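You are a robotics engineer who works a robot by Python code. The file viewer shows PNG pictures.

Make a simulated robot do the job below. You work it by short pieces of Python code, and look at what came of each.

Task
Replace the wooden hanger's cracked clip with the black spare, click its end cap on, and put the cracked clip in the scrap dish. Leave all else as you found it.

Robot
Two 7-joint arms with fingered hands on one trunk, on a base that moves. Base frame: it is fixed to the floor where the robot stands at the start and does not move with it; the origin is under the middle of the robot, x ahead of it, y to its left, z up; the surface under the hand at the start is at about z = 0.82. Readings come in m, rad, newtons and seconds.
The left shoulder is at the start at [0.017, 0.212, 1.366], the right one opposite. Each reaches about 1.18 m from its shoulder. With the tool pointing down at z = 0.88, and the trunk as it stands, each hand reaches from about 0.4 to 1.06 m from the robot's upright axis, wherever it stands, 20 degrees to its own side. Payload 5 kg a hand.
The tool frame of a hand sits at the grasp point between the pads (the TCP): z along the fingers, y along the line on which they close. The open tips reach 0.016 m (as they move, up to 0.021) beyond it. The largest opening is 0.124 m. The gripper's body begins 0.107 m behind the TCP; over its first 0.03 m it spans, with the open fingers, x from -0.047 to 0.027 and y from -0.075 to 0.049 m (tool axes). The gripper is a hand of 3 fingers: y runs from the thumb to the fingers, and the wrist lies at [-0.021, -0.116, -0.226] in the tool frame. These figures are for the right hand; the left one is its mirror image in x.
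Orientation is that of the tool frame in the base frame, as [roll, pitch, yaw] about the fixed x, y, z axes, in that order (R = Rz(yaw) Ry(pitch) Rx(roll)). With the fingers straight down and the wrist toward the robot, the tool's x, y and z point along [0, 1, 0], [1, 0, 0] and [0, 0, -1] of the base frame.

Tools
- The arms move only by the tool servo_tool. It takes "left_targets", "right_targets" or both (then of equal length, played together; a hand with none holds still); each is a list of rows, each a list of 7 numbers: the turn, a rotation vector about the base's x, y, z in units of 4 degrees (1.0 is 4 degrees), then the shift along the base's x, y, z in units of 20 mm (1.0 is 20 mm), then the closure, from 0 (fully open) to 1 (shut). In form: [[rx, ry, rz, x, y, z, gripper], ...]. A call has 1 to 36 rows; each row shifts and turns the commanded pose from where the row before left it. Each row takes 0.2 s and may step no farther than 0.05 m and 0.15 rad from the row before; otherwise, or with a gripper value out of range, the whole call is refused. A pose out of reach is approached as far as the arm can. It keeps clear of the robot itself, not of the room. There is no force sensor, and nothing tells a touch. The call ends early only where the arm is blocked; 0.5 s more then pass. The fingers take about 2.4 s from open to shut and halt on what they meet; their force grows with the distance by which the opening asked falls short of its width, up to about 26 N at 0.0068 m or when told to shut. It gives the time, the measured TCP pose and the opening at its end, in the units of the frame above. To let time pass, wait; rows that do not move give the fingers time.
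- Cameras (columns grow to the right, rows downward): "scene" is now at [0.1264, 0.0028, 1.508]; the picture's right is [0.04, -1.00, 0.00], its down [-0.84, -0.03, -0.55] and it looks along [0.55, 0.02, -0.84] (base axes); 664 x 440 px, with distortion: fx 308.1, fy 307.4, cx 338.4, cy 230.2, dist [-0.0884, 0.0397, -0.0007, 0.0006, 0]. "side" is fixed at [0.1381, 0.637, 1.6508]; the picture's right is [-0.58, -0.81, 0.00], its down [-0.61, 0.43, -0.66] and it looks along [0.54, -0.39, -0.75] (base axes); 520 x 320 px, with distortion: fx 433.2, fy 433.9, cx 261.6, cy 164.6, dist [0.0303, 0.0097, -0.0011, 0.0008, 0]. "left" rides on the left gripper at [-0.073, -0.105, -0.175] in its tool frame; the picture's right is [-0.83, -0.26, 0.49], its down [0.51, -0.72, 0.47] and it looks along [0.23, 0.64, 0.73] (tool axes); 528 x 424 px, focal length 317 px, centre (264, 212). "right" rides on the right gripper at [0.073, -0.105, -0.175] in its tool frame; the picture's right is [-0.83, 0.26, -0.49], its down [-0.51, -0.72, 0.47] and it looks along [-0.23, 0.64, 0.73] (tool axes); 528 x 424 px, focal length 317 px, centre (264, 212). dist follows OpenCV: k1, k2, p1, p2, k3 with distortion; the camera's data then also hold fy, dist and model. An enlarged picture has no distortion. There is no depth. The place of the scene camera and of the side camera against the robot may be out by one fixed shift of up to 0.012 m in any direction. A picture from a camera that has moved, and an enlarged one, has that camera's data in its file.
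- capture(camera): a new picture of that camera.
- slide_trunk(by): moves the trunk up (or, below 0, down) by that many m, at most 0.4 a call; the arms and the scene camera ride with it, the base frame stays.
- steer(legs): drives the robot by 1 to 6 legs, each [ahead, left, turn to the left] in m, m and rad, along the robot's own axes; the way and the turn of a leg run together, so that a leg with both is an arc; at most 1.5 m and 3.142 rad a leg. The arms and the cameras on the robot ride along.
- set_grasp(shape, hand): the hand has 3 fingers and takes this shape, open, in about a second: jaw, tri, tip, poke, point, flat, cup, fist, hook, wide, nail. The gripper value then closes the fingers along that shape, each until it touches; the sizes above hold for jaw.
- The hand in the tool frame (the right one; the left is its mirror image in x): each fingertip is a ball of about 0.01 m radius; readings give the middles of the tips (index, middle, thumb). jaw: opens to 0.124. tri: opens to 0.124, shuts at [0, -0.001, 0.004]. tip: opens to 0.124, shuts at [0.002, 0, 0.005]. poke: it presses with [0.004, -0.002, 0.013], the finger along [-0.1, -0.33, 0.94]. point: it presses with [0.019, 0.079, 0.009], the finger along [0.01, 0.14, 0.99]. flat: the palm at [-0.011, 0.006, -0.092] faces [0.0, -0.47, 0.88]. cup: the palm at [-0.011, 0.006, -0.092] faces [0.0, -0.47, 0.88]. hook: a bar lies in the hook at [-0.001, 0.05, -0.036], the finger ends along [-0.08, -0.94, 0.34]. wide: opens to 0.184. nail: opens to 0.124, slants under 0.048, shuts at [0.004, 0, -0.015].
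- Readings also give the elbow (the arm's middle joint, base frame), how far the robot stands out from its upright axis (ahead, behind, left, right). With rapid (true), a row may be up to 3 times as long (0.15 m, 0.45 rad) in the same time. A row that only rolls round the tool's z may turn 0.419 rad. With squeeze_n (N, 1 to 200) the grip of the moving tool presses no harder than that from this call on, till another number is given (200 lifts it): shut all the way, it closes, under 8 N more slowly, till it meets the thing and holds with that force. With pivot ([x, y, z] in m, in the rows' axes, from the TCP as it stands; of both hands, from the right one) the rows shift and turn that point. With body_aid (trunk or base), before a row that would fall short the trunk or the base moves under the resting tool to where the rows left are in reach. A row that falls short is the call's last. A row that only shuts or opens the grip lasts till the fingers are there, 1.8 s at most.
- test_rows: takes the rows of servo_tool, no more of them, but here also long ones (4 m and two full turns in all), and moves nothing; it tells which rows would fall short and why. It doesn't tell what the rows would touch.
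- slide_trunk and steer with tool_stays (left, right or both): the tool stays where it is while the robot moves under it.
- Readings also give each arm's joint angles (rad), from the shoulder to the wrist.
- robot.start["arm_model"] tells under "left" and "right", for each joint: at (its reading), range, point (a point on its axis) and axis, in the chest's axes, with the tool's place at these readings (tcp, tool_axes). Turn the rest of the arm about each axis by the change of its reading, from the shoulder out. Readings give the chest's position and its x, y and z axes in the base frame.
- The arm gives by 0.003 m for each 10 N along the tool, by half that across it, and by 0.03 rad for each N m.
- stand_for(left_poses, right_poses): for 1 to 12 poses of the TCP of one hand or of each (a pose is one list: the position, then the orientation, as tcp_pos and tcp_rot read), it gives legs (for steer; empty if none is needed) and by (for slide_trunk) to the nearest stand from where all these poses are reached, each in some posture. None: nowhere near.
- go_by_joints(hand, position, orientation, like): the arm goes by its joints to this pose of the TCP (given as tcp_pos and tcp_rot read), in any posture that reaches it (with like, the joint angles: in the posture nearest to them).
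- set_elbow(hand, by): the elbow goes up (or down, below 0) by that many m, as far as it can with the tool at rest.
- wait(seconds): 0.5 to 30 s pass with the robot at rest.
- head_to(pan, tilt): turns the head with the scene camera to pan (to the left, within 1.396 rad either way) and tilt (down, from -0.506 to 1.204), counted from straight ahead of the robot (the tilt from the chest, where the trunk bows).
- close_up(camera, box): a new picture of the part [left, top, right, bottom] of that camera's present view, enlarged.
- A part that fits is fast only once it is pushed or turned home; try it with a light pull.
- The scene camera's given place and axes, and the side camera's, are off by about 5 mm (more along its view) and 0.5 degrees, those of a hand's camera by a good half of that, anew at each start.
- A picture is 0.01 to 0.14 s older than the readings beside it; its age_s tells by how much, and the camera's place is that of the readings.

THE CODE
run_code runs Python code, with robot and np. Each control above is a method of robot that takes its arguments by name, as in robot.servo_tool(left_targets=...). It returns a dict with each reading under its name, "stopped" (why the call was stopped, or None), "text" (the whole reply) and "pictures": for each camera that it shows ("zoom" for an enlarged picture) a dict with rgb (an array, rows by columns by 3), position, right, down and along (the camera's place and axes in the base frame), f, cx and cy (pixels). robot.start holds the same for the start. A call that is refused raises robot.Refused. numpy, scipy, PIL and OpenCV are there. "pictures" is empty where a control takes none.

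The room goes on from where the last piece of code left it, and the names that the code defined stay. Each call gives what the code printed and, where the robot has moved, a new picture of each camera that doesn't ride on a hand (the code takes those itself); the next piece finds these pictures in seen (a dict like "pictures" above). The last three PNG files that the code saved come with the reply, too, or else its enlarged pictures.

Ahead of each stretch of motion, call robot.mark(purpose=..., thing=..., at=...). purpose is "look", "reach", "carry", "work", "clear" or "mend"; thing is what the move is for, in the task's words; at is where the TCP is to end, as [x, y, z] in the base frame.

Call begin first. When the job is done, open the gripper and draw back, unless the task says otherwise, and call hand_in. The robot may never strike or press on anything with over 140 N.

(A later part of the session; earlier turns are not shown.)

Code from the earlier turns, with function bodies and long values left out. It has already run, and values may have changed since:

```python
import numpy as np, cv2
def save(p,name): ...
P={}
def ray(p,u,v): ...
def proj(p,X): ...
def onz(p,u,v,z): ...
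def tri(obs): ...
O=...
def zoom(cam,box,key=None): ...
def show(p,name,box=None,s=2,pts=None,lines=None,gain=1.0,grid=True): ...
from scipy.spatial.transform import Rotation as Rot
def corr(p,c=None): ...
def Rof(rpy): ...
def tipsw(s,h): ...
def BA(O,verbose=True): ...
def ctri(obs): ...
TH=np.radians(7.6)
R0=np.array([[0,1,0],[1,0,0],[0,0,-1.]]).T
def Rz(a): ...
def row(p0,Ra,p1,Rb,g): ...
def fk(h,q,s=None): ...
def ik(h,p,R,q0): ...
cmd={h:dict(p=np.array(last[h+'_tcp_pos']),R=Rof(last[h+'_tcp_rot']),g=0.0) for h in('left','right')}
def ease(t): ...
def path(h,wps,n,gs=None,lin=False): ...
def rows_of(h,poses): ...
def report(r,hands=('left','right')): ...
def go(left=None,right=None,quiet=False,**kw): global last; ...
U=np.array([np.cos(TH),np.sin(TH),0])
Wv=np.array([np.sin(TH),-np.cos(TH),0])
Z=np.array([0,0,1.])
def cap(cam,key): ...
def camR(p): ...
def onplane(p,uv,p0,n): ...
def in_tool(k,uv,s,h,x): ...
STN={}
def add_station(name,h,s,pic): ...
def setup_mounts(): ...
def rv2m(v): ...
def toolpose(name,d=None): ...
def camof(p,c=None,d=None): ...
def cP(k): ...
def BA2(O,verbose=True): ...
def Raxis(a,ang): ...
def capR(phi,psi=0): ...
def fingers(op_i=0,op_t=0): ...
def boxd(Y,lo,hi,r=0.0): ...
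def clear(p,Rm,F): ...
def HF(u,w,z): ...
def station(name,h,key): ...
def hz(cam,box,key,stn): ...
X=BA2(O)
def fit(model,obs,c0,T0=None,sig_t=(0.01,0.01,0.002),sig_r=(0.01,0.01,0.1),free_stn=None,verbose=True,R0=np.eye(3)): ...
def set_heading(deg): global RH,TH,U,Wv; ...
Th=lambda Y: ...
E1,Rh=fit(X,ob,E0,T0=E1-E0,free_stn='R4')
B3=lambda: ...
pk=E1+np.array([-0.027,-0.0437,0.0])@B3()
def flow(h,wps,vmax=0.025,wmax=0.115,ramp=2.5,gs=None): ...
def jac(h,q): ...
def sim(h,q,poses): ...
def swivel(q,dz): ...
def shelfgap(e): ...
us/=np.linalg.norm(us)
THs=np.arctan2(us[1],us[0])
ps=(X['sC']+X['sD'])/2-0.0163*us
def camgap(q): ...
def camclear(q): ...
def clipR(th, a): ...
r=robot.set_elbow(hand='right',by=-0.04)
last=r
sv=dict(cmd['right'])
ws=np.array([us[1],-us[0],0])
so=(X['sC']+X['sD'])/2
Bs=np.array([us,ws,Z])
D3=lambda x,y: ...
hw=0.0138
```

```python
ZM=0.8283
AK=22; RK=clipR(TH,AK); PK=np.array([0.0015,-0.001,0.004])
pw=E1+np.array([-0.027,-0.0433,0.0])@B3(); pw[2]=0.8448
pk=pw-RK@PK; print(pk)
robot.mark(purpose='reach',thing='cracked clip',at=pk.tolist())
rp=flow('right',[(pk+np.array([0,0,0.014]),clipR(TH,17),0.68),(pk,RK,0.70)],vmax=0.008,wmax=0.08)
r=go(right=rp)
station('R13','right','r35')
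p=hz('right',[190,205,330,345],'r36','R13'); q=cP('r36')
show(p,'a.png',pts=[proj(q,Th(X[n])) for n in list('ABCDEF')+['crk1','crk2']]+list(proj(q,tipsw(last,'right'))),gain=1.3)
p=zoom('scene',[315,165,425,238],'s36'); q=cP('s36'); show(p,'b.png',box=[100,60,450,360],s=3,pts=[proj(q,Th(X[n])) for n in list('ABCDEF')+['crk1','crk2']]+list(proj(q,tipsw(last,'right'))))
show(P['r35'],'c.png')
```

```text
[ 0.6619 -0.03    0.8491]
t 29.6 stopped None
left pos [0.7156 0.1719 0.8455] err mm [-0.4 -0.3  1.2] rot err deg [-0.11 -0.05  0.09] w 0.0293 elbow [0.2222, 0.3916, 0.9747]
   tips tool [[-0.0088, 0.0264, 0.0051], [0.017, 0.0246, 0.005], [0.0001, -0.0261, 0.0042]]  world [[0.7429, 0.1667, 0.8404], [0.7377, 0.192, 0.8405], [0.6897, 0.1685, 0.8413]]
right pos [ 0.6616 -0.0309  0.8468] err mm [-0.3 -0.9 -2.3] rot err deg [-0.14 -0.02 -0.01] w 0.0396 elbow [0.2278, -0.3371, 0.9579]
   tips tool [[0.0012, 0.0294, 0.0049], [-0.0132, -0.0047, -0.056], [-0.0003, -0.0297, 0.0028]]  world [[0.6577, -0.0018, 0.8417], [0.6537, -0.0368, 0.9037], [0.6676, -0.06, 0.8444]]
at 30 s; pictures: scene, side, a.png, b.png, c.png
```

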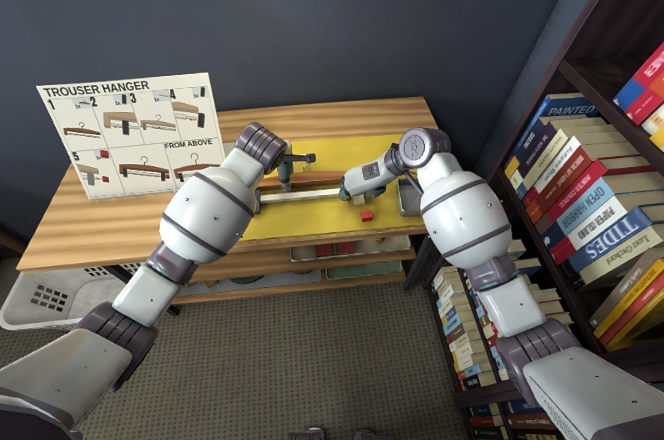

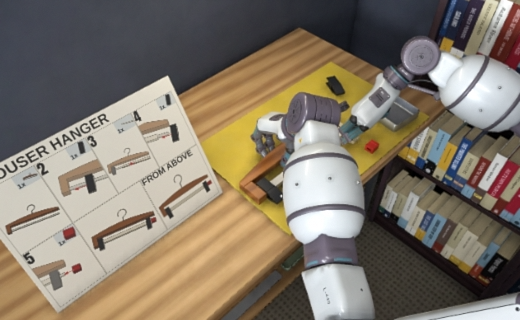

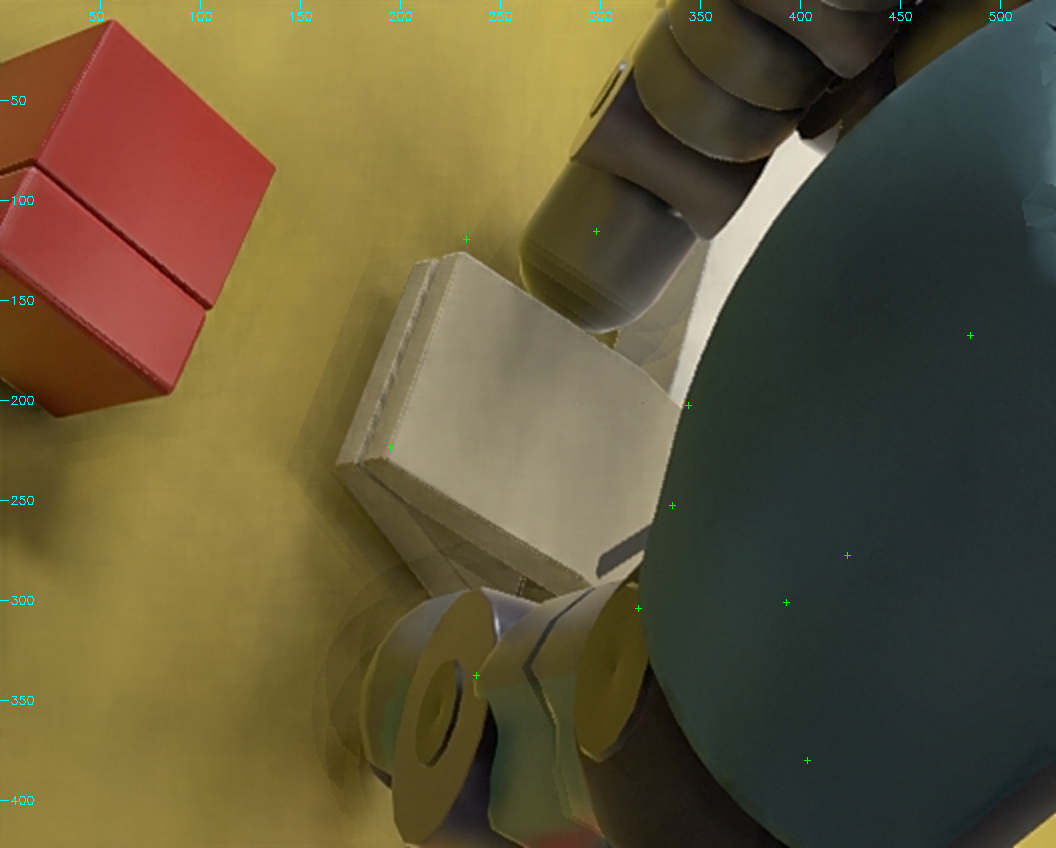

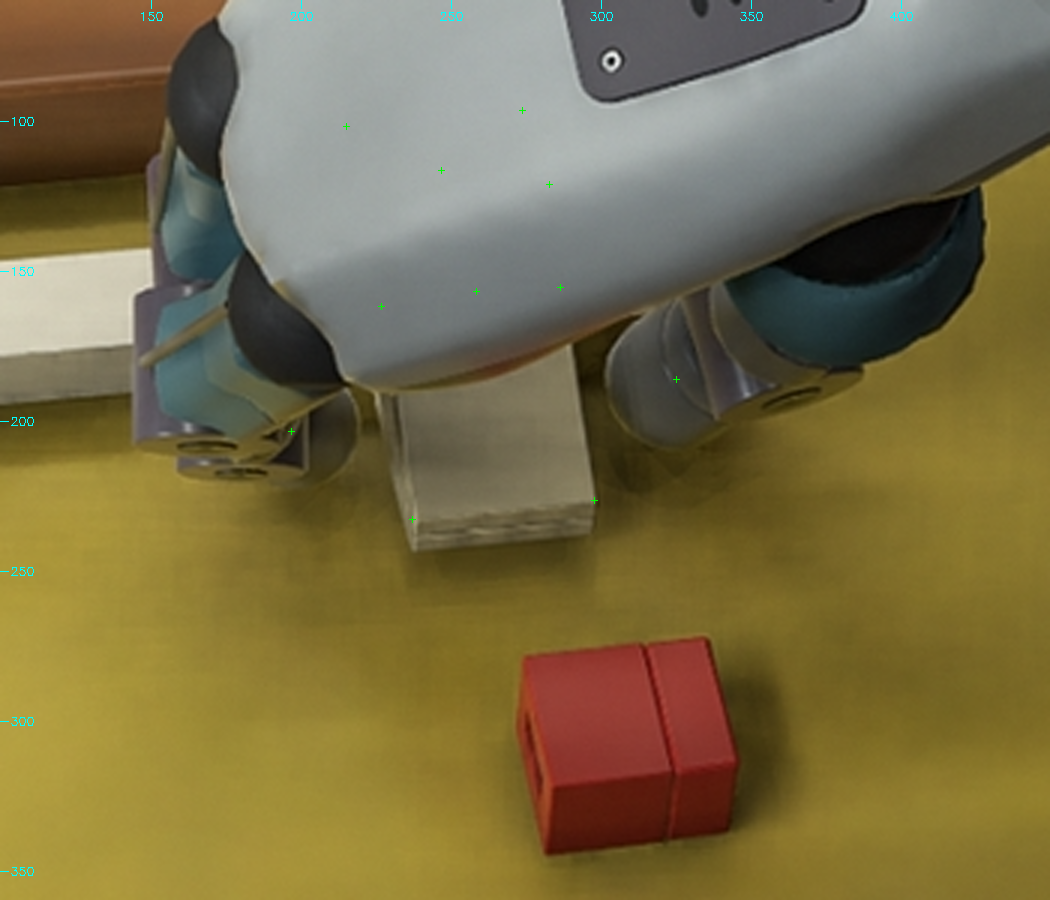

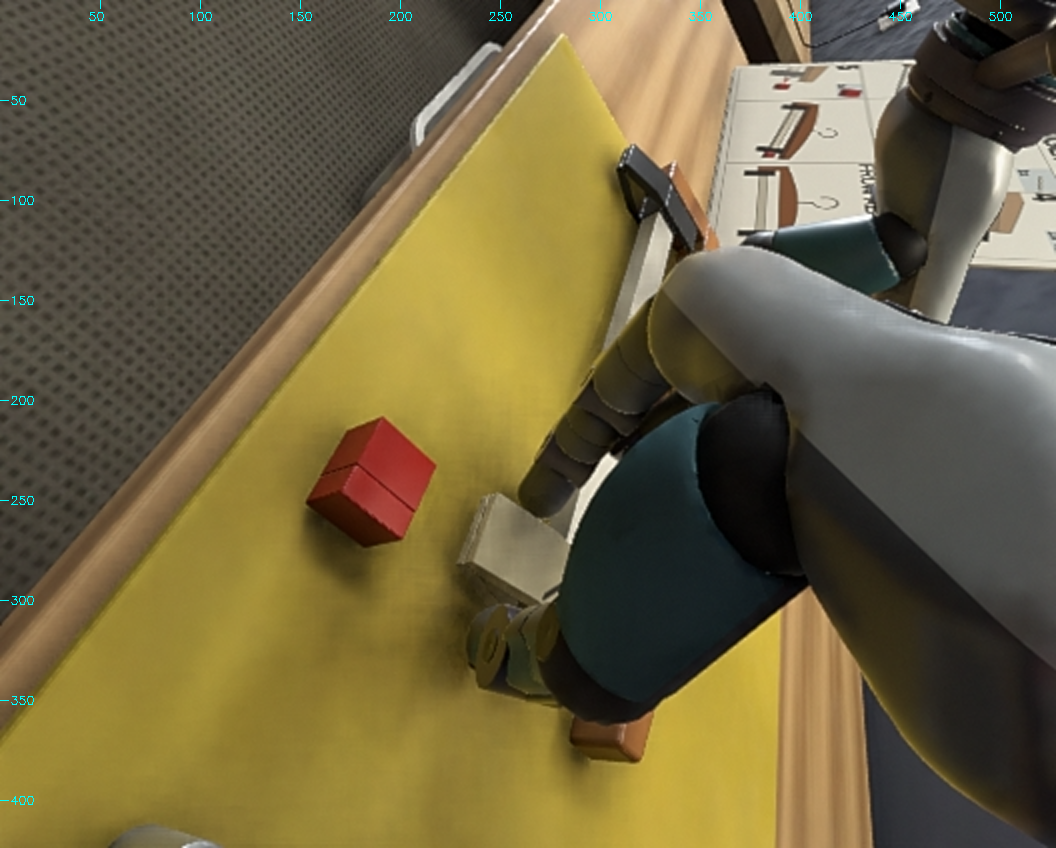

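```python
O.update(cFL=dict(s30=(274.3,278),d30=(310,244),r33=(187,121),r36=(138,84)),cFR=dict(s30=(335.5,272),d30=(348,211.5),r33=(140,218),r36=(85,196)),
cNR=dict(s30=(346,313),d30=(394,239),r33=(44,175)),cNL=dict(s30=(283.5,321),d30=(356,272),r33=(100,76),r36=(56,9)),cNRb=dict(s30=(342.5,336),d30=(386,264),r33=(30,197)),
cFRb=dict(r33=(119,238),r36=(28,208)),cFm=dict(s30=(314,274.5),r33=(158,182),r36=(106,154)),cNm=dict(s30=(323,316),r33=(66,137),r36=(18,81)),cNLb=dict(s30=(282,344),d30=(350,300)),
E2=dict(s30=(298,226.5),d30=(276,194),r33=(264,233),r36=(193,228)),F2=dict(s30=(237.5,232.5),d30=(236,226),r33=(300,140),r36=(232,126)),C2=dict(s30=(226,161.5),r33=(425,192)),crk22=dict(s30=(258.5,158),r33=(412,238)))
O['matNL']=dict(r30=(256,59),r35=(281,16.5),sw=(38.5,415))
levels=[['matFR','matNR','matFL','matNL'],['sA','sB','sC','sD'],['cFL','cFR','cNR','cNL','cFm','cNm']]
keep={'R0','R1','R2','L0','L1','L2','R11','R13'}
STN_all=STN; STN={k:v for k,v in STN_all.items() if k in keep}
import time;t0=time.time(); Xold=X; X2=BA2(O); STN=STN_all; print(time.time()-t0)
pt,Rt=toolpose('R13'); print(pt+STN['R13']['tips']@Rt.T, cmd['right']['p'])
```

```text
scene [-0.0016  0.0037  0.0117 -0.0038  0.0001 -0.0005]
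side [ 0.0072  0.0037  0.0048 -0.0013 -0.0015 -0.0013]
right [ 0.0007  0.0001 -0.0035 -0.0015 -0.0015 -0.0019]
left [-0.0016  0.0017 -0.0019 -0.0017 -0.0002 -0.0007]
R0 [-0.0004  0.0005 -0.0002  0.0004  0.0006  0.0002] [ 0.6214 -0.2714  0.9802]
L0 [-0.0001 -0.0001  0.     -0.0001  0.     -0.    ] [0.7972 0.232  0.9925]
R1 [ 0.0001 -0.0003  0.0004 -0.0002 -0.0001  0.0005] [ 0.6967 -0.0881  0.8882]
L1 [-0.0001 -0.0001 -0.0002 -0.      0.0002 -0.    ] [0.724  0.1461 0.8901]
R2 [ 0.0009 -0.0007 -0.0002 -0.0001  0.0002 -0.0005] [ 0.6958 -0.0992  0.885 ]
L2 [ 0.0004  0.0003  0.0005 -0.     -0.0002  0.0002] [0.7209 0.1408 0.8441]
R11 [ 0.0003 -0.0003 -0.0001  0.0001 -0.0001 -0.0001] [ 0.6623 -0.031   0.877 ]
R13 [-0.0009  0.001   0.0002 -0.0002  0.      0.0001] [ 0.662  -0.0314  0.8475]
A [ 0.7138 -0.0387  0.85  ] {'s1': [-0.6, 0.4], 'd1': [0.9, 2.2], 'r1': [0.2, -1.2], 'r5': [0.6, 0.1], 'r10': [0.3, -0.1]}
B [ 0.7179 -0.066   0.8498] {'s1': [0.3, 0.2], 'd1': [-0.1, 0.4], 'r1': [0.2, -0.9], 'r5': [-0.1, 0.7], 'r10': [0.0, -0.1]}
C [ 0.6786 -0.0438  0.8489] {'s1': [-0.4, 0.7], 'd1': [0.7, -0.1], 'r1': [-0.4, 0.1], 'r5': [0.1, -0.3], 'r10': [0.7, -0.5]}
D [ 0.6819 -0.071   0.8498] {'s1': [-1.4, -1.2], 'd1': [-0.3, -1.7], 'r1': [0.9, 0.6], 'r5': [-1.2, 0.8], 'r10': [-0.4, 0.3]}
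E [ 0.6474 -0.0758  0.8417] {'s1': [0.6, -1.1], 'd1': [-0.3, 0.7], 'r1': [0.3, -1.2], 'r5': [-0.9, 1.6], 'r10': [0.3, -0.0]}
F [ 0.6435 -0.0483  0.8414] {'s1': [-0.6, 0.0], 'd1': [1.5, 1.1], 'r5': [1.2, -1.4], 'r10': [-0.3, 0.5]}
capFR [ 0.708  -0.0971  0.8479] {'s1': [-0.3, -0.1], 'd1': [-0.0, 0.2], 'r1': [-0.5, 0.1], 'r5': [0.5, -0.1], 'r10': [0.4, 0.1]}
capNR [ 0.6853 -0.1004  0.8477] {'s1': [0.1, 0.1], 'd1': [0.3, 0.4], 'r1': [0.1, -0.4]}
capNRb [ 0.6851 -0.1006  0.8309] {'s1': [-0.5, -0.3], 'd1': [-0.4, 0.1], 'r1': [-0.3, 0.5], 'r5': [0.9, 0.2]}
sA [ 0.8803 -0.1356  0.8492] {'s1': [0.2, -0.5], 'd2': [0.2, 0.6], 'r2': [0.0, -0.2]}
sB [ 0.8731 -0.1618  0.8492] {'s1': [0.1, 0.3], 'd2': [0.1, -0.6], 'r2': [-0.3, -0.2]}
sC [ 0.8459 -0.1258  0.8492] {'s1': [1.1, 0.0], 'd2': [-0.4, -1.0], 'r2': [-1.0, 0.2]}
sD [ 0.8384 -0.1522  0.8493] {'s1': [-0.5, 1.5], 'd2': [-0.9, -0.6], 'r2': [0.4, 0.6]}
sE [ 0.8043 -0.1422  0.8422] {'s1': [-0.5, 0.3], 'd2': [0.6, 1.0], 'r2': [0.9, -0.9]}
sF [ 0.8122 -0.116   0.8414] {'s1': [-0.2, -0.1], 'd2': [0.3, 0.5], 'r2': [0.3, -0.3]}
woodFR [ 0.7496 -0.0855  0.8512] {'s1': [-0.9, -0.7], 'd1': [-0.2, -1.6], 'r1': [-0.3, 2.1]}
woodNR [ 0.7343 -0.0873  0.8507] {'s1': [-0.4, -0.3], 'd1': [-0.2, -0.7], 'r1': [-0.2, 0.8]}
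matFR [ 0.9569 -0.2233  0.8251] {'sw': [-0.1, -0.4], 'rw': [0.3, 0.4], 'dw': [-0.3, 0.1], 'r11': [-0.1, 0.2]}
matNR [ 0.6024 -0.2735  0.8251] {'sw': [0.3, -0.5], 'rw': [-0.4, 0.4], 'dw': [-0.4, -0.2]}
matFL [0.8783 0.3299 0.8251] {'sw': [0.0, -0.0]}
tabFR [ 1.1806 -0.277   0.8177] {'sw': [0.2, -0.2], 'rw': [-0.3, 0.0], 'r11': [-0.0, 0.0]}
hooktip [0.7955 0.1254 0.8388] {'s2': [0.5, 0.1], 'l0': [0.1, -0.0], 'l7': [-0.1, 1.3], 'r7': [0.0, -0.1], 'r9': [0.6, -0.1], 'l9': [-1.0, -1.3]}
hookbend [0.7773 0.0985 0.8401] {'s2': [-0.2, 0.3], 'l0': [0.2, -0.0], 'r4': [-0.7, -0.3], 'l7': [0.5, -0.4], 'r9': [0.7, -0.2], 'l9': [-0.5, -0.0]}
lthumb [0.7231 0.2321 0.9886] {'sw': [0.2, -0.5]}
rthumb [ 0.5492 -0.2715  0.9774] {'dw': [-0.0, -0.2]}
lidx [0.8692 0.2482 0.9888] {'dw': [0.2, 0.2]}
capFL [ 0.7045 -0.0702  0.8476] {'r1': [-0.5, 0.4], 'r5': [0.3, -0.2], 'r10': [0.3, -0.4]}
capNL [ 0.6809 -0.0733  0.8487] {'r1': [-0.3, 0.4], 'r5': [0.4, -0.5]}
capFm [ 0.7068 -0.088   0.8476] {'r1': [-0.3, -0.3], 'r5': [-0.3, -0.2], 's1': [1.0, 0.5], 'r10': [0.2, -0.2]}
capNm [ 0.6839 -0.0912  0.8475] {'r1': [-0.1, -0.0], 'r5': [-0.7, -0.4], 's1': [1.9, -0.1]}
capNmb [ 0.6837 -0.0914  0.8307] {'r1': [-0.1, -0.1], 'r5': [0.6, 0.0], 's1': [-0.4, 0.5]}
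crk1 [ 0.7045 -0.0532  0.8506] {'r1': [0.4, 0.3], 'r5': [-0.0, -0.2], 'r10': [-0.7, -0.0]}
crk2 [ 0.6801 -0.0581  0.8509] {'r1': [0.1, -0.2], 'r5': [-0.2, 0.1], 'r10': [0.0, 0.1]}
cFL [ 0.6141 -0.037   0.8452] {'s30': [0.2, 0.2], 'd30': [-0.3, -0.6], 'r33': [0.4, -0.1], 'r36': [-0.7, -0.3]}
cFR [ 0.6185 -0.0636  0.8452] {'s30': [-0.6, -0.1], 'd30': [-0.3, -0.4], 'r33': [-1.1, 0.4], 'r36': [0.4, -0.2]}
cNR [ 0.5959 -0.068   0.8452] {'s30': [0.0, 1.0], 'd30': [-0.1, -0.9], 'r33': [0.2, -0.1]}
cNL [ 0.591  -0.0409  0.8452] {'s30': [0.3, 0.5], 'd30': [0.2, 0.1], 'r33': [0.4, -0.1], 'r36': [0.2, 0.1]}
cNRb [ 0.5959 -0.068   0.829 ] {'s30': [0.3, -0.7], 'd30': [0.3, 0.8], 'r33': [0.1, -0.0]}
cFRb [ 0.6185 -0.0637  0.828 ] {'r33': [-0.1, 0.5], 'r36': [0.1, -0.5]}
cFm [ 0.6171 -0.0541  0.8452] {'s30': [-0.6, -0.7], 'r33': [-0.3, 0.2], 'r36': [-0.4, -0.1]}
cNm [ 0.5943 -0.0581  0.8452] {'s30': [0.4, 0.4], 'r33': [0.4, 0.3], 'r36': [0.1, -0.4]}
cNLb [ 0.5904 -0.0412  0.8287] {'s30': [-0.0, 0.1], 'd30': [-0.0, -0.1]}
E2 [ 0.6452 -0.0478  0.8429] {'s30': [0.1, -0.0], 'd30': [-0.5, 0.1], 'r33': [-1.2, -0.5], 'r36': [0.6, 0.7]}
F2 [ 0.6409 -0.0209  0.8427] {'s30': [0.6, -0.0], 'd30': [-0.1, 0.3], 'r33': [0.4, 0.1], 'r36': [-0.1, -0.4]}
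C2 [ 0.6759 -0.0149  0.8497] {'s30': [0.3, 0.5], 'r33': [0.5, -0.1]}
crk22 [ 0.6774 -0.0295  0.8515] {'s30': [-0.1, -0.1], 'r33': [-0.1, 0.0]}
matNL [0.5233 0.2796 0.8251] {'r30': [0.3, -0.1], 'r35': [-0.4, -0.2], 'sw': [0.0, -0.2]}
('r6', 'R1', 0) [-1.2291  0.5389]
('d6', 'R1', 0) [0.0732 0.9824]
('l7', 'L1', 0) [0.073 0.401]
('d7', 'L1', 0) [-0.1025 -0.148 ]
('d7', 'L1', 1) [ 0.2871 -1.0926]
('r7', 'L1', 0) [-0.485   0.2972]
('r10', 'R2', 0) [-0.8947  0.307 ]
('s10', 'R2', 0) [ 0.4954 -0.1703]
25.121803045272827
[[ 0.658  -0.0023  0.8425]
 [ 0.6541 -0.0373  0.9044]
 [ 0.668  -0.0606  0.8451]] [ 0.6619 -0.03    0.8491]
at 30 s; pictures: none, as the robot has not moved
```

```python
XN=X2
c=dict(cmd['right']); piv=c['p']+c['R']@PK
Rn=Raxis(U,2)@c['R']; pn=piv-Rn@PK+np.array([0,0,0.0005])
robot.mark(purpose='reach',thing='cracked clip',at=pn.tolist())
r=go(right=[(pn,Rn,0.75),(pn,Rn,0.79),(pn,Rn,1.0)],quiet=True)
report(r)
station('R14','right','r37'); hz('right',[190,205,330,345],'r38','R14'); zoom('scene',[315,165,425,238],'s38')
clipgrip=dict(cmd['right'])
show(P['r38'],'a.png',gain=1.3)
show(P['s38'],'b.png',box=[100,60,450,360],s=3,pts=[proj(cP('s38'),XN[n]) for n in ['E2','F2','cFL','cFR']])
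```

```text
t 31.1 stopped None
left pos [0.7155 0.1718 0.8455] err mm [-0.5 -0.4  1.2] rot err deg [-0.04 -0.15  0.03] w 0.0293 elbow [0.2222, 0.3916, 0.9747]
   tips tool [[-0.0088, 0.0264, 0.0051], [0.017, 0.0246, 0.005], [0.0001, -0.0261, 0.0042]]  world [[0.7428, 0.1666, 0.8405], [0.7376, 0.1919, 0.8405], [0.6896, 0.1684, 0.8412]]
right pos [ 0.6618 -0.0306  0.8469] err mm [-0.1 -0.4 -2.7] rot err deg [-0.25 -0.17 -0.06] w 0.0253 elbow [0.2223, -0.335, 0.9511]
   tips tool [[0.0031, 0.0213, 0.0039], [-0.0131, -0.0052, -0.0667], [-0.0003, -0.0212, 0.003]]  world [[0.657, -0.0097, 0.8428], [0.6501, -0.0398, 0.9134], [0.6665, -0.0512, 0.8436]]
at 31 s; pictures: scene, side, a.png, b.png
```

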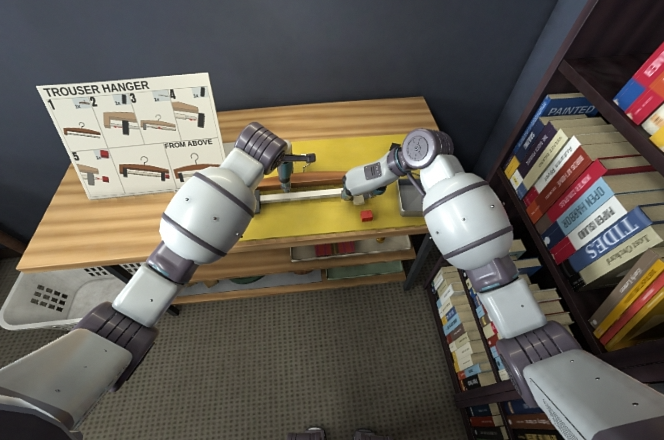

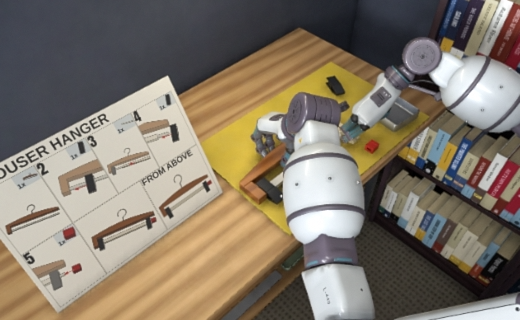

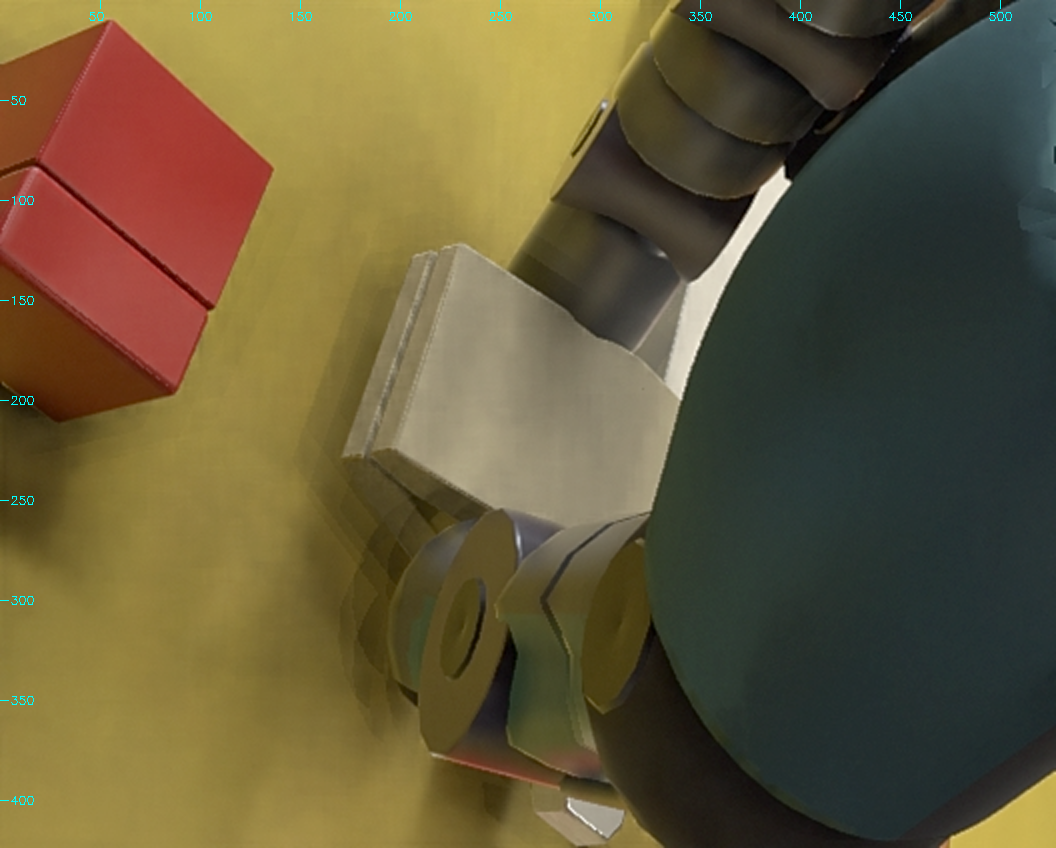

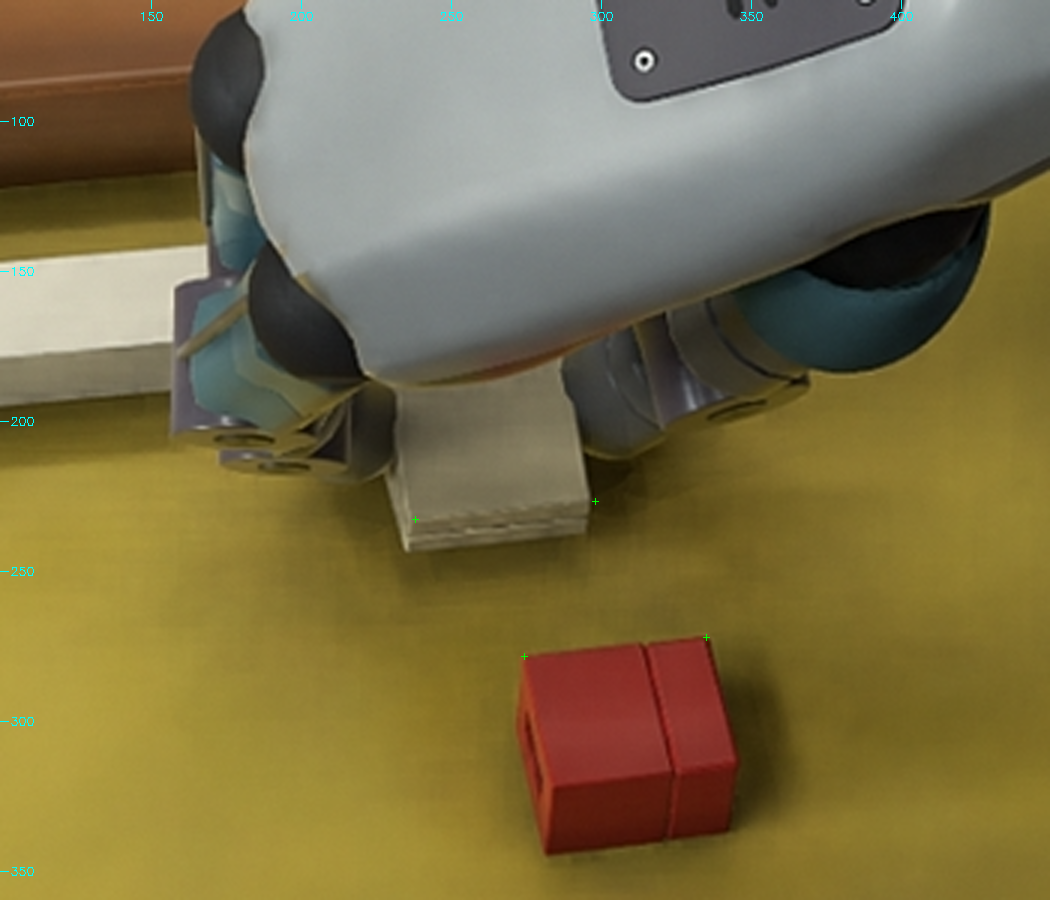

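```python
def cmd_check(h='right'):
    t=robot.test_rows(**{h+'_targets':[[0,0,0,0,0,0,cmd[h]['g']]]}); T=np.array(t[h+' fingertips at the last pose, as now bent (base frame)'])
    d=(T-(cmd[h]['p']+np.array(last[h+'_fingertips'])@cmd[h]['R'].T)).mean(0); print('internal cmd - mine (mm)',np.round(1000*d,1)); return d
d=cmd_check()
c=dict(cmd['right']); pe=c['p']+0.042*Wv+np.array([0,0,-0.0008 if d[2]>-0.001 else 0])
robot.mark(purpose='work',thing='cracked clip',at=pe.tolist())
r=go(right=path('right',[(pe,c['R'],1.0)],9)); print(r['stands out'])
station('R15','right','r39'); hz('right',[190,205,330,345],'r40','R15'); zoom('scene',[315,165,425,238],'s40'); zoom('side',[315,105,400,157],'d40')
show(P['r39'],'a.png',gain=1.3)
show(P['s40'],'b.png',box=[150,60,500,360],s=3,pts=[proj(cP('s40'),XN[n]+0.042*Wv) for n in ['E2','F2']])
show(P['d40'],'c.png',gain=1.2)
```

```text
internal cmd - mine (mm) [-0.1  0.2 -0.6]
t 33.3 stopped None
left pos [0.7155 0.1718 0.8455] err mm [-0.5 -0.4  1.2] rot err deg [-0.04 -0.15  0.03] w 0.0293 elbow [0.2222, 0.3916, 0.9747]
   tips tool [[-0.0088, 0.0264, 0.0051], [0.017, 0.0246, 0.005], [0.0001, -0.0261, 0.0042]]  world [[0.7428, 0.1666, 0.8405], [0.7376, 0.1919, 0.8405], [0.6896, 0.1684, 0.8412]]
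right pos [ 0.6679 -0.0714  0.8481] err mm [-0.7  0.2 -0.7] rot err deg [-0.18 -0.27  0.08] w 0.0253 elbow [0.2204, -0.3566, 0.9597]
   tips tool [[0.0031, 0.0213, 0.0039], [-0.0125, -0.0044, -0.0704], [-0.0003, -0.0212, 0.003]]  world [[0.6631, -0.0505, 0.844], [0.6541, -0.0803, 0.9178], [0.6727, -0.092, 0.8448]]
[0.787, 0.26, 0.485, 0.447]
at 33 s; pictures: scene, side, a.png, b.png, c.png
```

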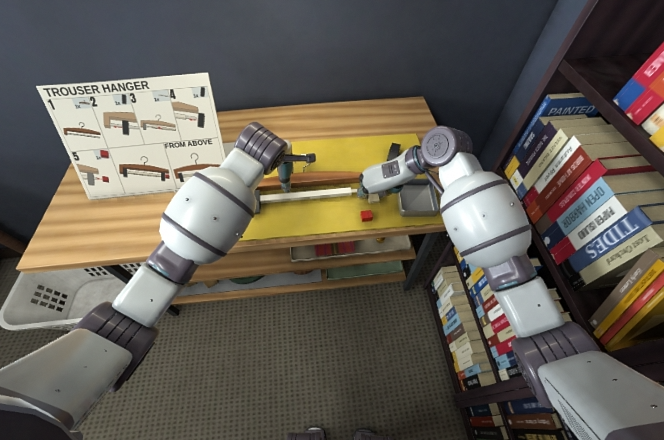

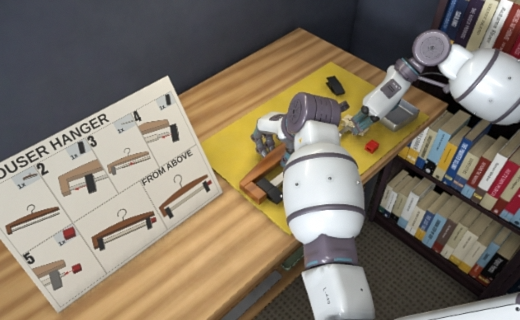

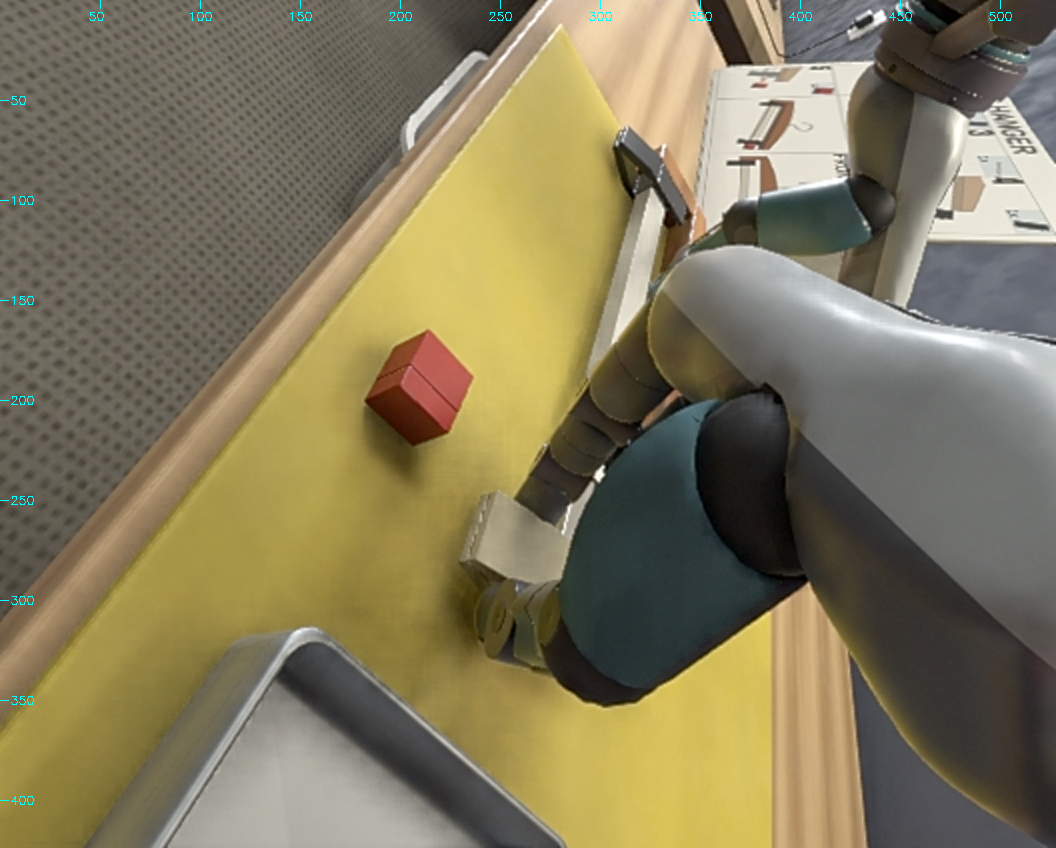

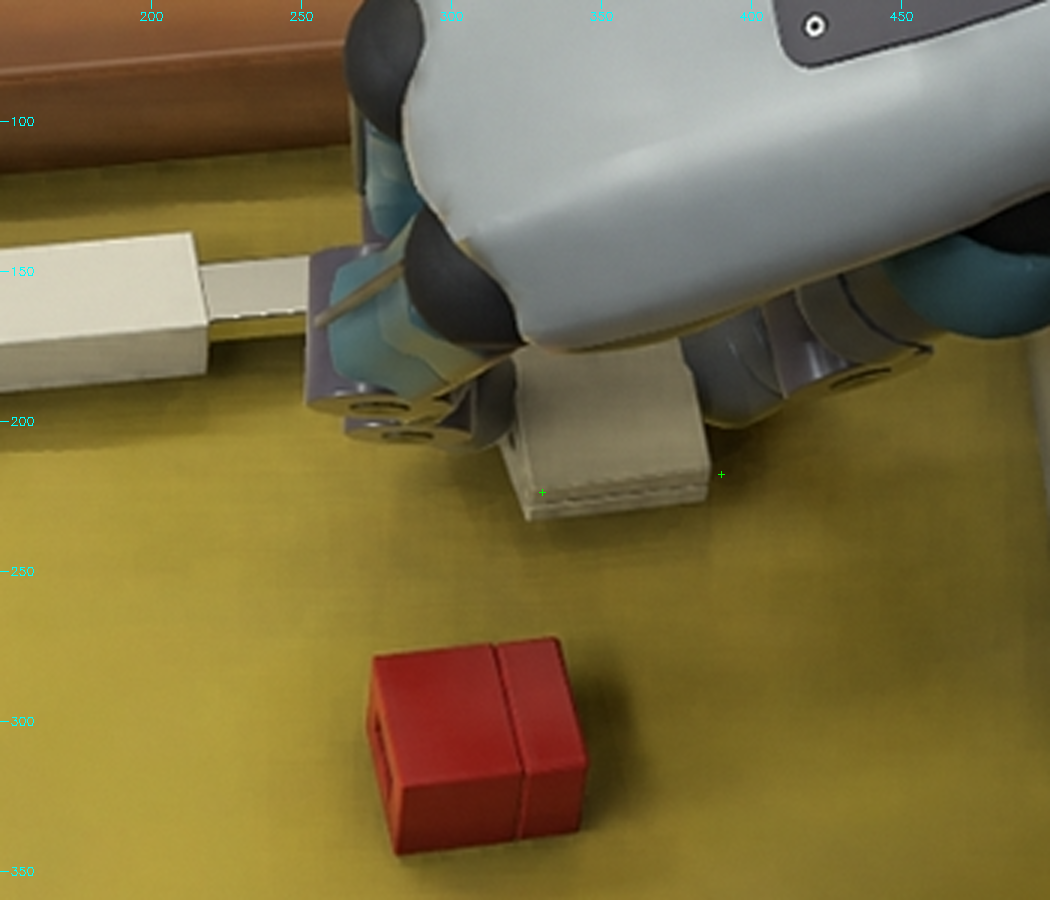

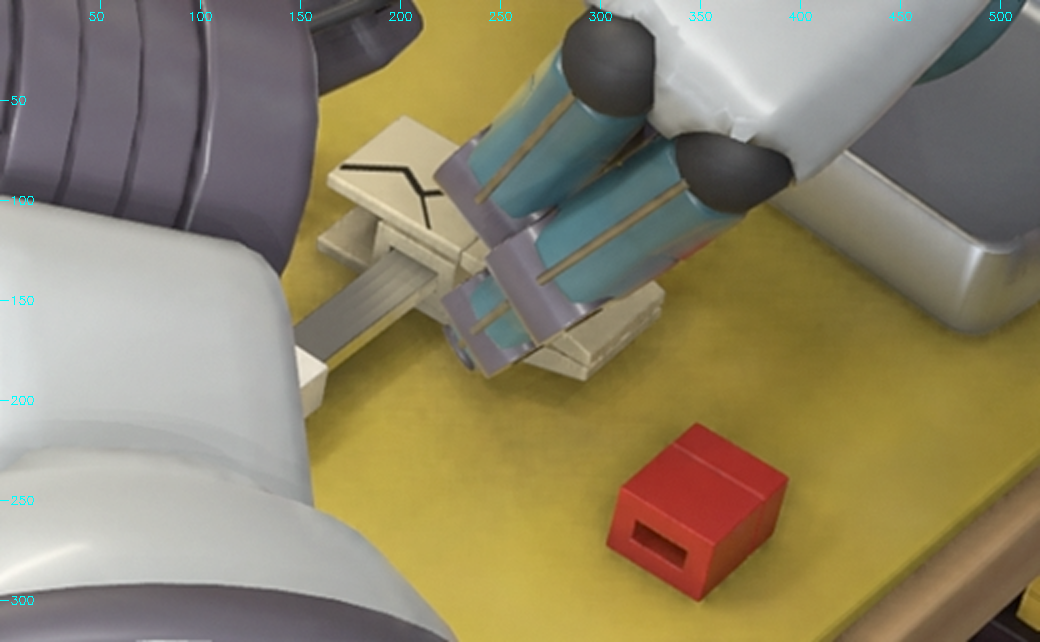

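```python
clipexit=dict(cmd['right'])
c=dict(cmd['right']); Rrel=Rz(-TH)@c['R']
DC=np.array([0.671,-0.190,0.0])
def fingersK(op):
    return {'index':([(0.002,0.0215+op,0.005),(0.002,0.033+op*.8,-0.0088),(0.003,0.045+op*.4,-0.037)],0.0105),
    'thumb':([(0,-0.0215-op,0.0036),(-0.001,-0.0333-op*.8,-0.0173),(0.002,-0.046,-0.059)],0.012),
    'middle':([(-0.0126,-0.0046,-0.0566),(-0.014,0.006,-0.0375),(-0.015,0.041,-0.036),(-0.015,0.045,-0.08)],0.011)}
def dishclear(p,Rm,F):
    out={}
    for n,(pts,r) in F.items():
        pts=np.array(pts);Y=np.concatenate([np.linspace(a,b,15) for a,b in zip(pts[:-1],pts[1:])])@Rm.T+p
        H=(Y-DC)@Rz(np.radians(2.9))
        dd=[boxd(H,lo,hi).min()-r for lo,hi in [((-.057,.0455,.82),(.057,.05,.8525)),((-.057,-.05,.82),(.057,-.0455,.8525)),((-.057,-.05,.82),(-.0525,.05,.8525)),((.0525,-.05,.82),(.057,.05,.8525))]]
        out[n]=round(1000*float(min(dd)),1)
    return out
for hd,off in ((-16,(0,0)),(-30,(0,0)),(-30,(0.003,-0.005)),(-45,(0.003,-0.005))):
    Rd=Rz(np.radians(hd))@Rrel; ud=Rz(np.radians(hd))[:,0]
    pw=DC-0.0165*ud+np.array([off[0],off[1],0.8475]); pdish=pw-Rd@PK
    wps=[(c['p']+0.014*Wv,c['R'],1),(c['p']+0.02*Wv+0.034*Z,Rz(-0.1)@c['R'],1),(pdish+np.array([0,0.008,0.034]),Rd,1),(pdish,Rd,1)]
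    pp=flow('right',wps,vmax=0.014,wmax=0.1); o=sim('right',last['right_joint angles'],pp)
    print(hd,len(pp),'min gap',min(shelfgap(e) for _,e in o),o[-1][1],dishclear(pdish,Rd,fingersK(0.006)))
print('now',shelfgap(last['right_elbow']))
```

```text
-16 16 min gap 0.0074735819319645125 [ 0.1473 -0.3991  0.9449] {'index': -3.7, 'thumb': 9.3, 'middle': 28.8}
-30 18 min gap 0.029845753318867532 [ 0.1329 -0.3709  0.9293] {'index': -4.2, 'thumb': 6.9, 'middle': 28.8}
-30 18 min gap 0.029541389270657734 [ 0.1347 -0.373   0.9306] {'index': -0.3, 'thumb': 9.3, 'middle': 29.5}
-45 20 min gap 0.029823220901442182 [ 0.1264 -0.3328  0.9156] {'index': 1.4, 'thumb': 6.3, 'middle': 30.3}
now 0.04310148060000005
at 33 s; pictures: none, as the robot has not moved
```

```python
hd=-42; Rd=Rz(np.radians(hd))@Rrel; ud=Rz(np.radians(hd))[:,0]
pw=DC-0.0165*ud+np.array([0.005,-0.004,0.848]); pdish=pw-Rd@PK+np.array([0,0,0.0005])
wps=[(c['p']+0.014*Wv,c['R'],1),(c['p']+0.019*Wv+0.033*Z,Rz(-0.14)@c['R'],1),(pdish+np.array([0,0.010,0.034]),Rz(0.05)@Rd,1),(pdish,Rd,1)]
pp=flow('right',wps,vmax=0.011,wmax=0.1); o=sim('right',last['right_joint angles'],pp)
print(len(pp),'min gap',min(shelfgap(e) for _,e in o),dishclear(pdish,Rd,fingersK(0.005)))
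for p_,R_,g in pp[:9]: print(np.round(1000*B3()@(p_-c['p']),1),np.round(np.degrees(Rot.from_matrix(R_@c['R'].T).as_rotvec()[2]),1))
# lowest corner of the clip against the dish's rim on the way
cl=np.array([[u,w,z] for u in(-0.019,0.052) for w in(-0.015,0.015) for z in(-0.016,)])@B3()+c['p']+c['R']@PK
clt=(cl-c['p'])@c['R']
for p_,R_,g in pp: Y=p_+clt@R_.T; print(np.round([Y[:,1].min(),Y[:,1].max(),Y[:,2].min()],3),end=' ')
```

```text
21 min gap 0.03156640096700844 {'index': 1.2, 'thumb': 9.5, 'middle': 30.8}
[-0.   2.2  0. ] 0.0
[0.  8.7 0. ] 0.0
[ 0.1 15.7  4.9] -0.7
[ 0.2 16.6 15.3] -2.5
[ 0.2 17.3 25.3] -4.7
[-0.  19.2 33.1] -8.2
[-1.5 25.3 34.5] -12.8
[-3.3 32.4 35.2] -17.0
[-5.3 39.9 35.8] -21.0
[-0.092 -0.052  0.828] [-0.099 -0.058  0.828] [-0.106 -0.066  0.833] [-0.106 -0.068  0.844] [-0.106 -0.071  0.854] [-0.107 -0.076  0.862] [-0.116 -0.082  0.863] [-0.127 -0.088  0.864] [-0.138 -0.094  0.864] [-0.149 -0.101  0.865] [-0.16  -0.108  0.865] [-0.171 -0.115  0.866] [-0.182 -0.123  0.866] [-0.192 -0.13   0.866] [-0.203 -0.138  0.866] [-0.214 -0.146  0.866] [-0.222 -0.154  0.862] [-0.226 -0.157  0.852] [-0.228 -0.159  0.841] [-0.229 -0.159  0.835] [-0.229 -0.159  0.832]
at 33 s; pictures: none, as the robot has not moved
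```

```python
robot.mark(purpose='carry',thing='cracked clip',at=pdish.tolist())
st_=[(c['p']+d*Wv,c['R'],1) for d in (0.003,0.008,0.013)]
pp2=st_+[(c['p']+0.016*Wv+0.002*Z,c['R'],1)]+[(p_+0.0008*Wv*(i<4),R_,g) for i,(p_,R_,g) in enumerate(pp[2:])][0:]
pp2[4]=(c['p']+0.017*Wv+0.008*Z,pp2[4][1],1)
r=go(right=pp2); print(r['stands out'],shelfgap(r['right_elbow']))
station('R16','right','r41'); show(P['r41'],'a.png',gain=1.2)
zoom('side',[345,75,445,150],'d41'); show(P['d41'],'b.png',gain=1.2)
zoom('scene',[315,165,425,238],'s41'); show(P['s41'],'c.png')
```

```text
t 38.2 stopped None
left pos [0.7155 0.1718 0.8455] err mm [-0.5 -0.4  1.2] rot err deg [-0.05 -0.04  0.09] w 0.0293 elbow [0.2222, 0.3916, 0.9747]
   tips tool [[-0.0088, 0.0264, 0.0051], [0.017, 0.0246, 0.005], [0.0001, -0.0261, 0.0042]]  world [[0.7428, 0.1666, 0.8404], [0.7376, 0.1919, 0.8405], [0.6896, 0.1684, 0.8413]]
right pos [ 0.6631 -0.1831  0.8512] err mm [-1.1 -0.8 -1.6] rot err deg [ 0.03  0.11 -0.11] w 0.0252 elbow [0.1286, -0.3376, 0.9151]
   tips tool [[0.0031, 0.0213, 0.0039], [-0.0132, -0.003, -0.0715], [-0.0003, -0.0212, 0.003]]  world [[0.6764, -0.1662, 0.8472], [0.6488, -0.1774, 0.9223], [0.65, -0.1997, 0.8478]]
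[0.787, 0.26, 0.485, 0.415] 0.07384804839999998
at 38 s; pictures: scene, side, a.png, b.png, c.png
```

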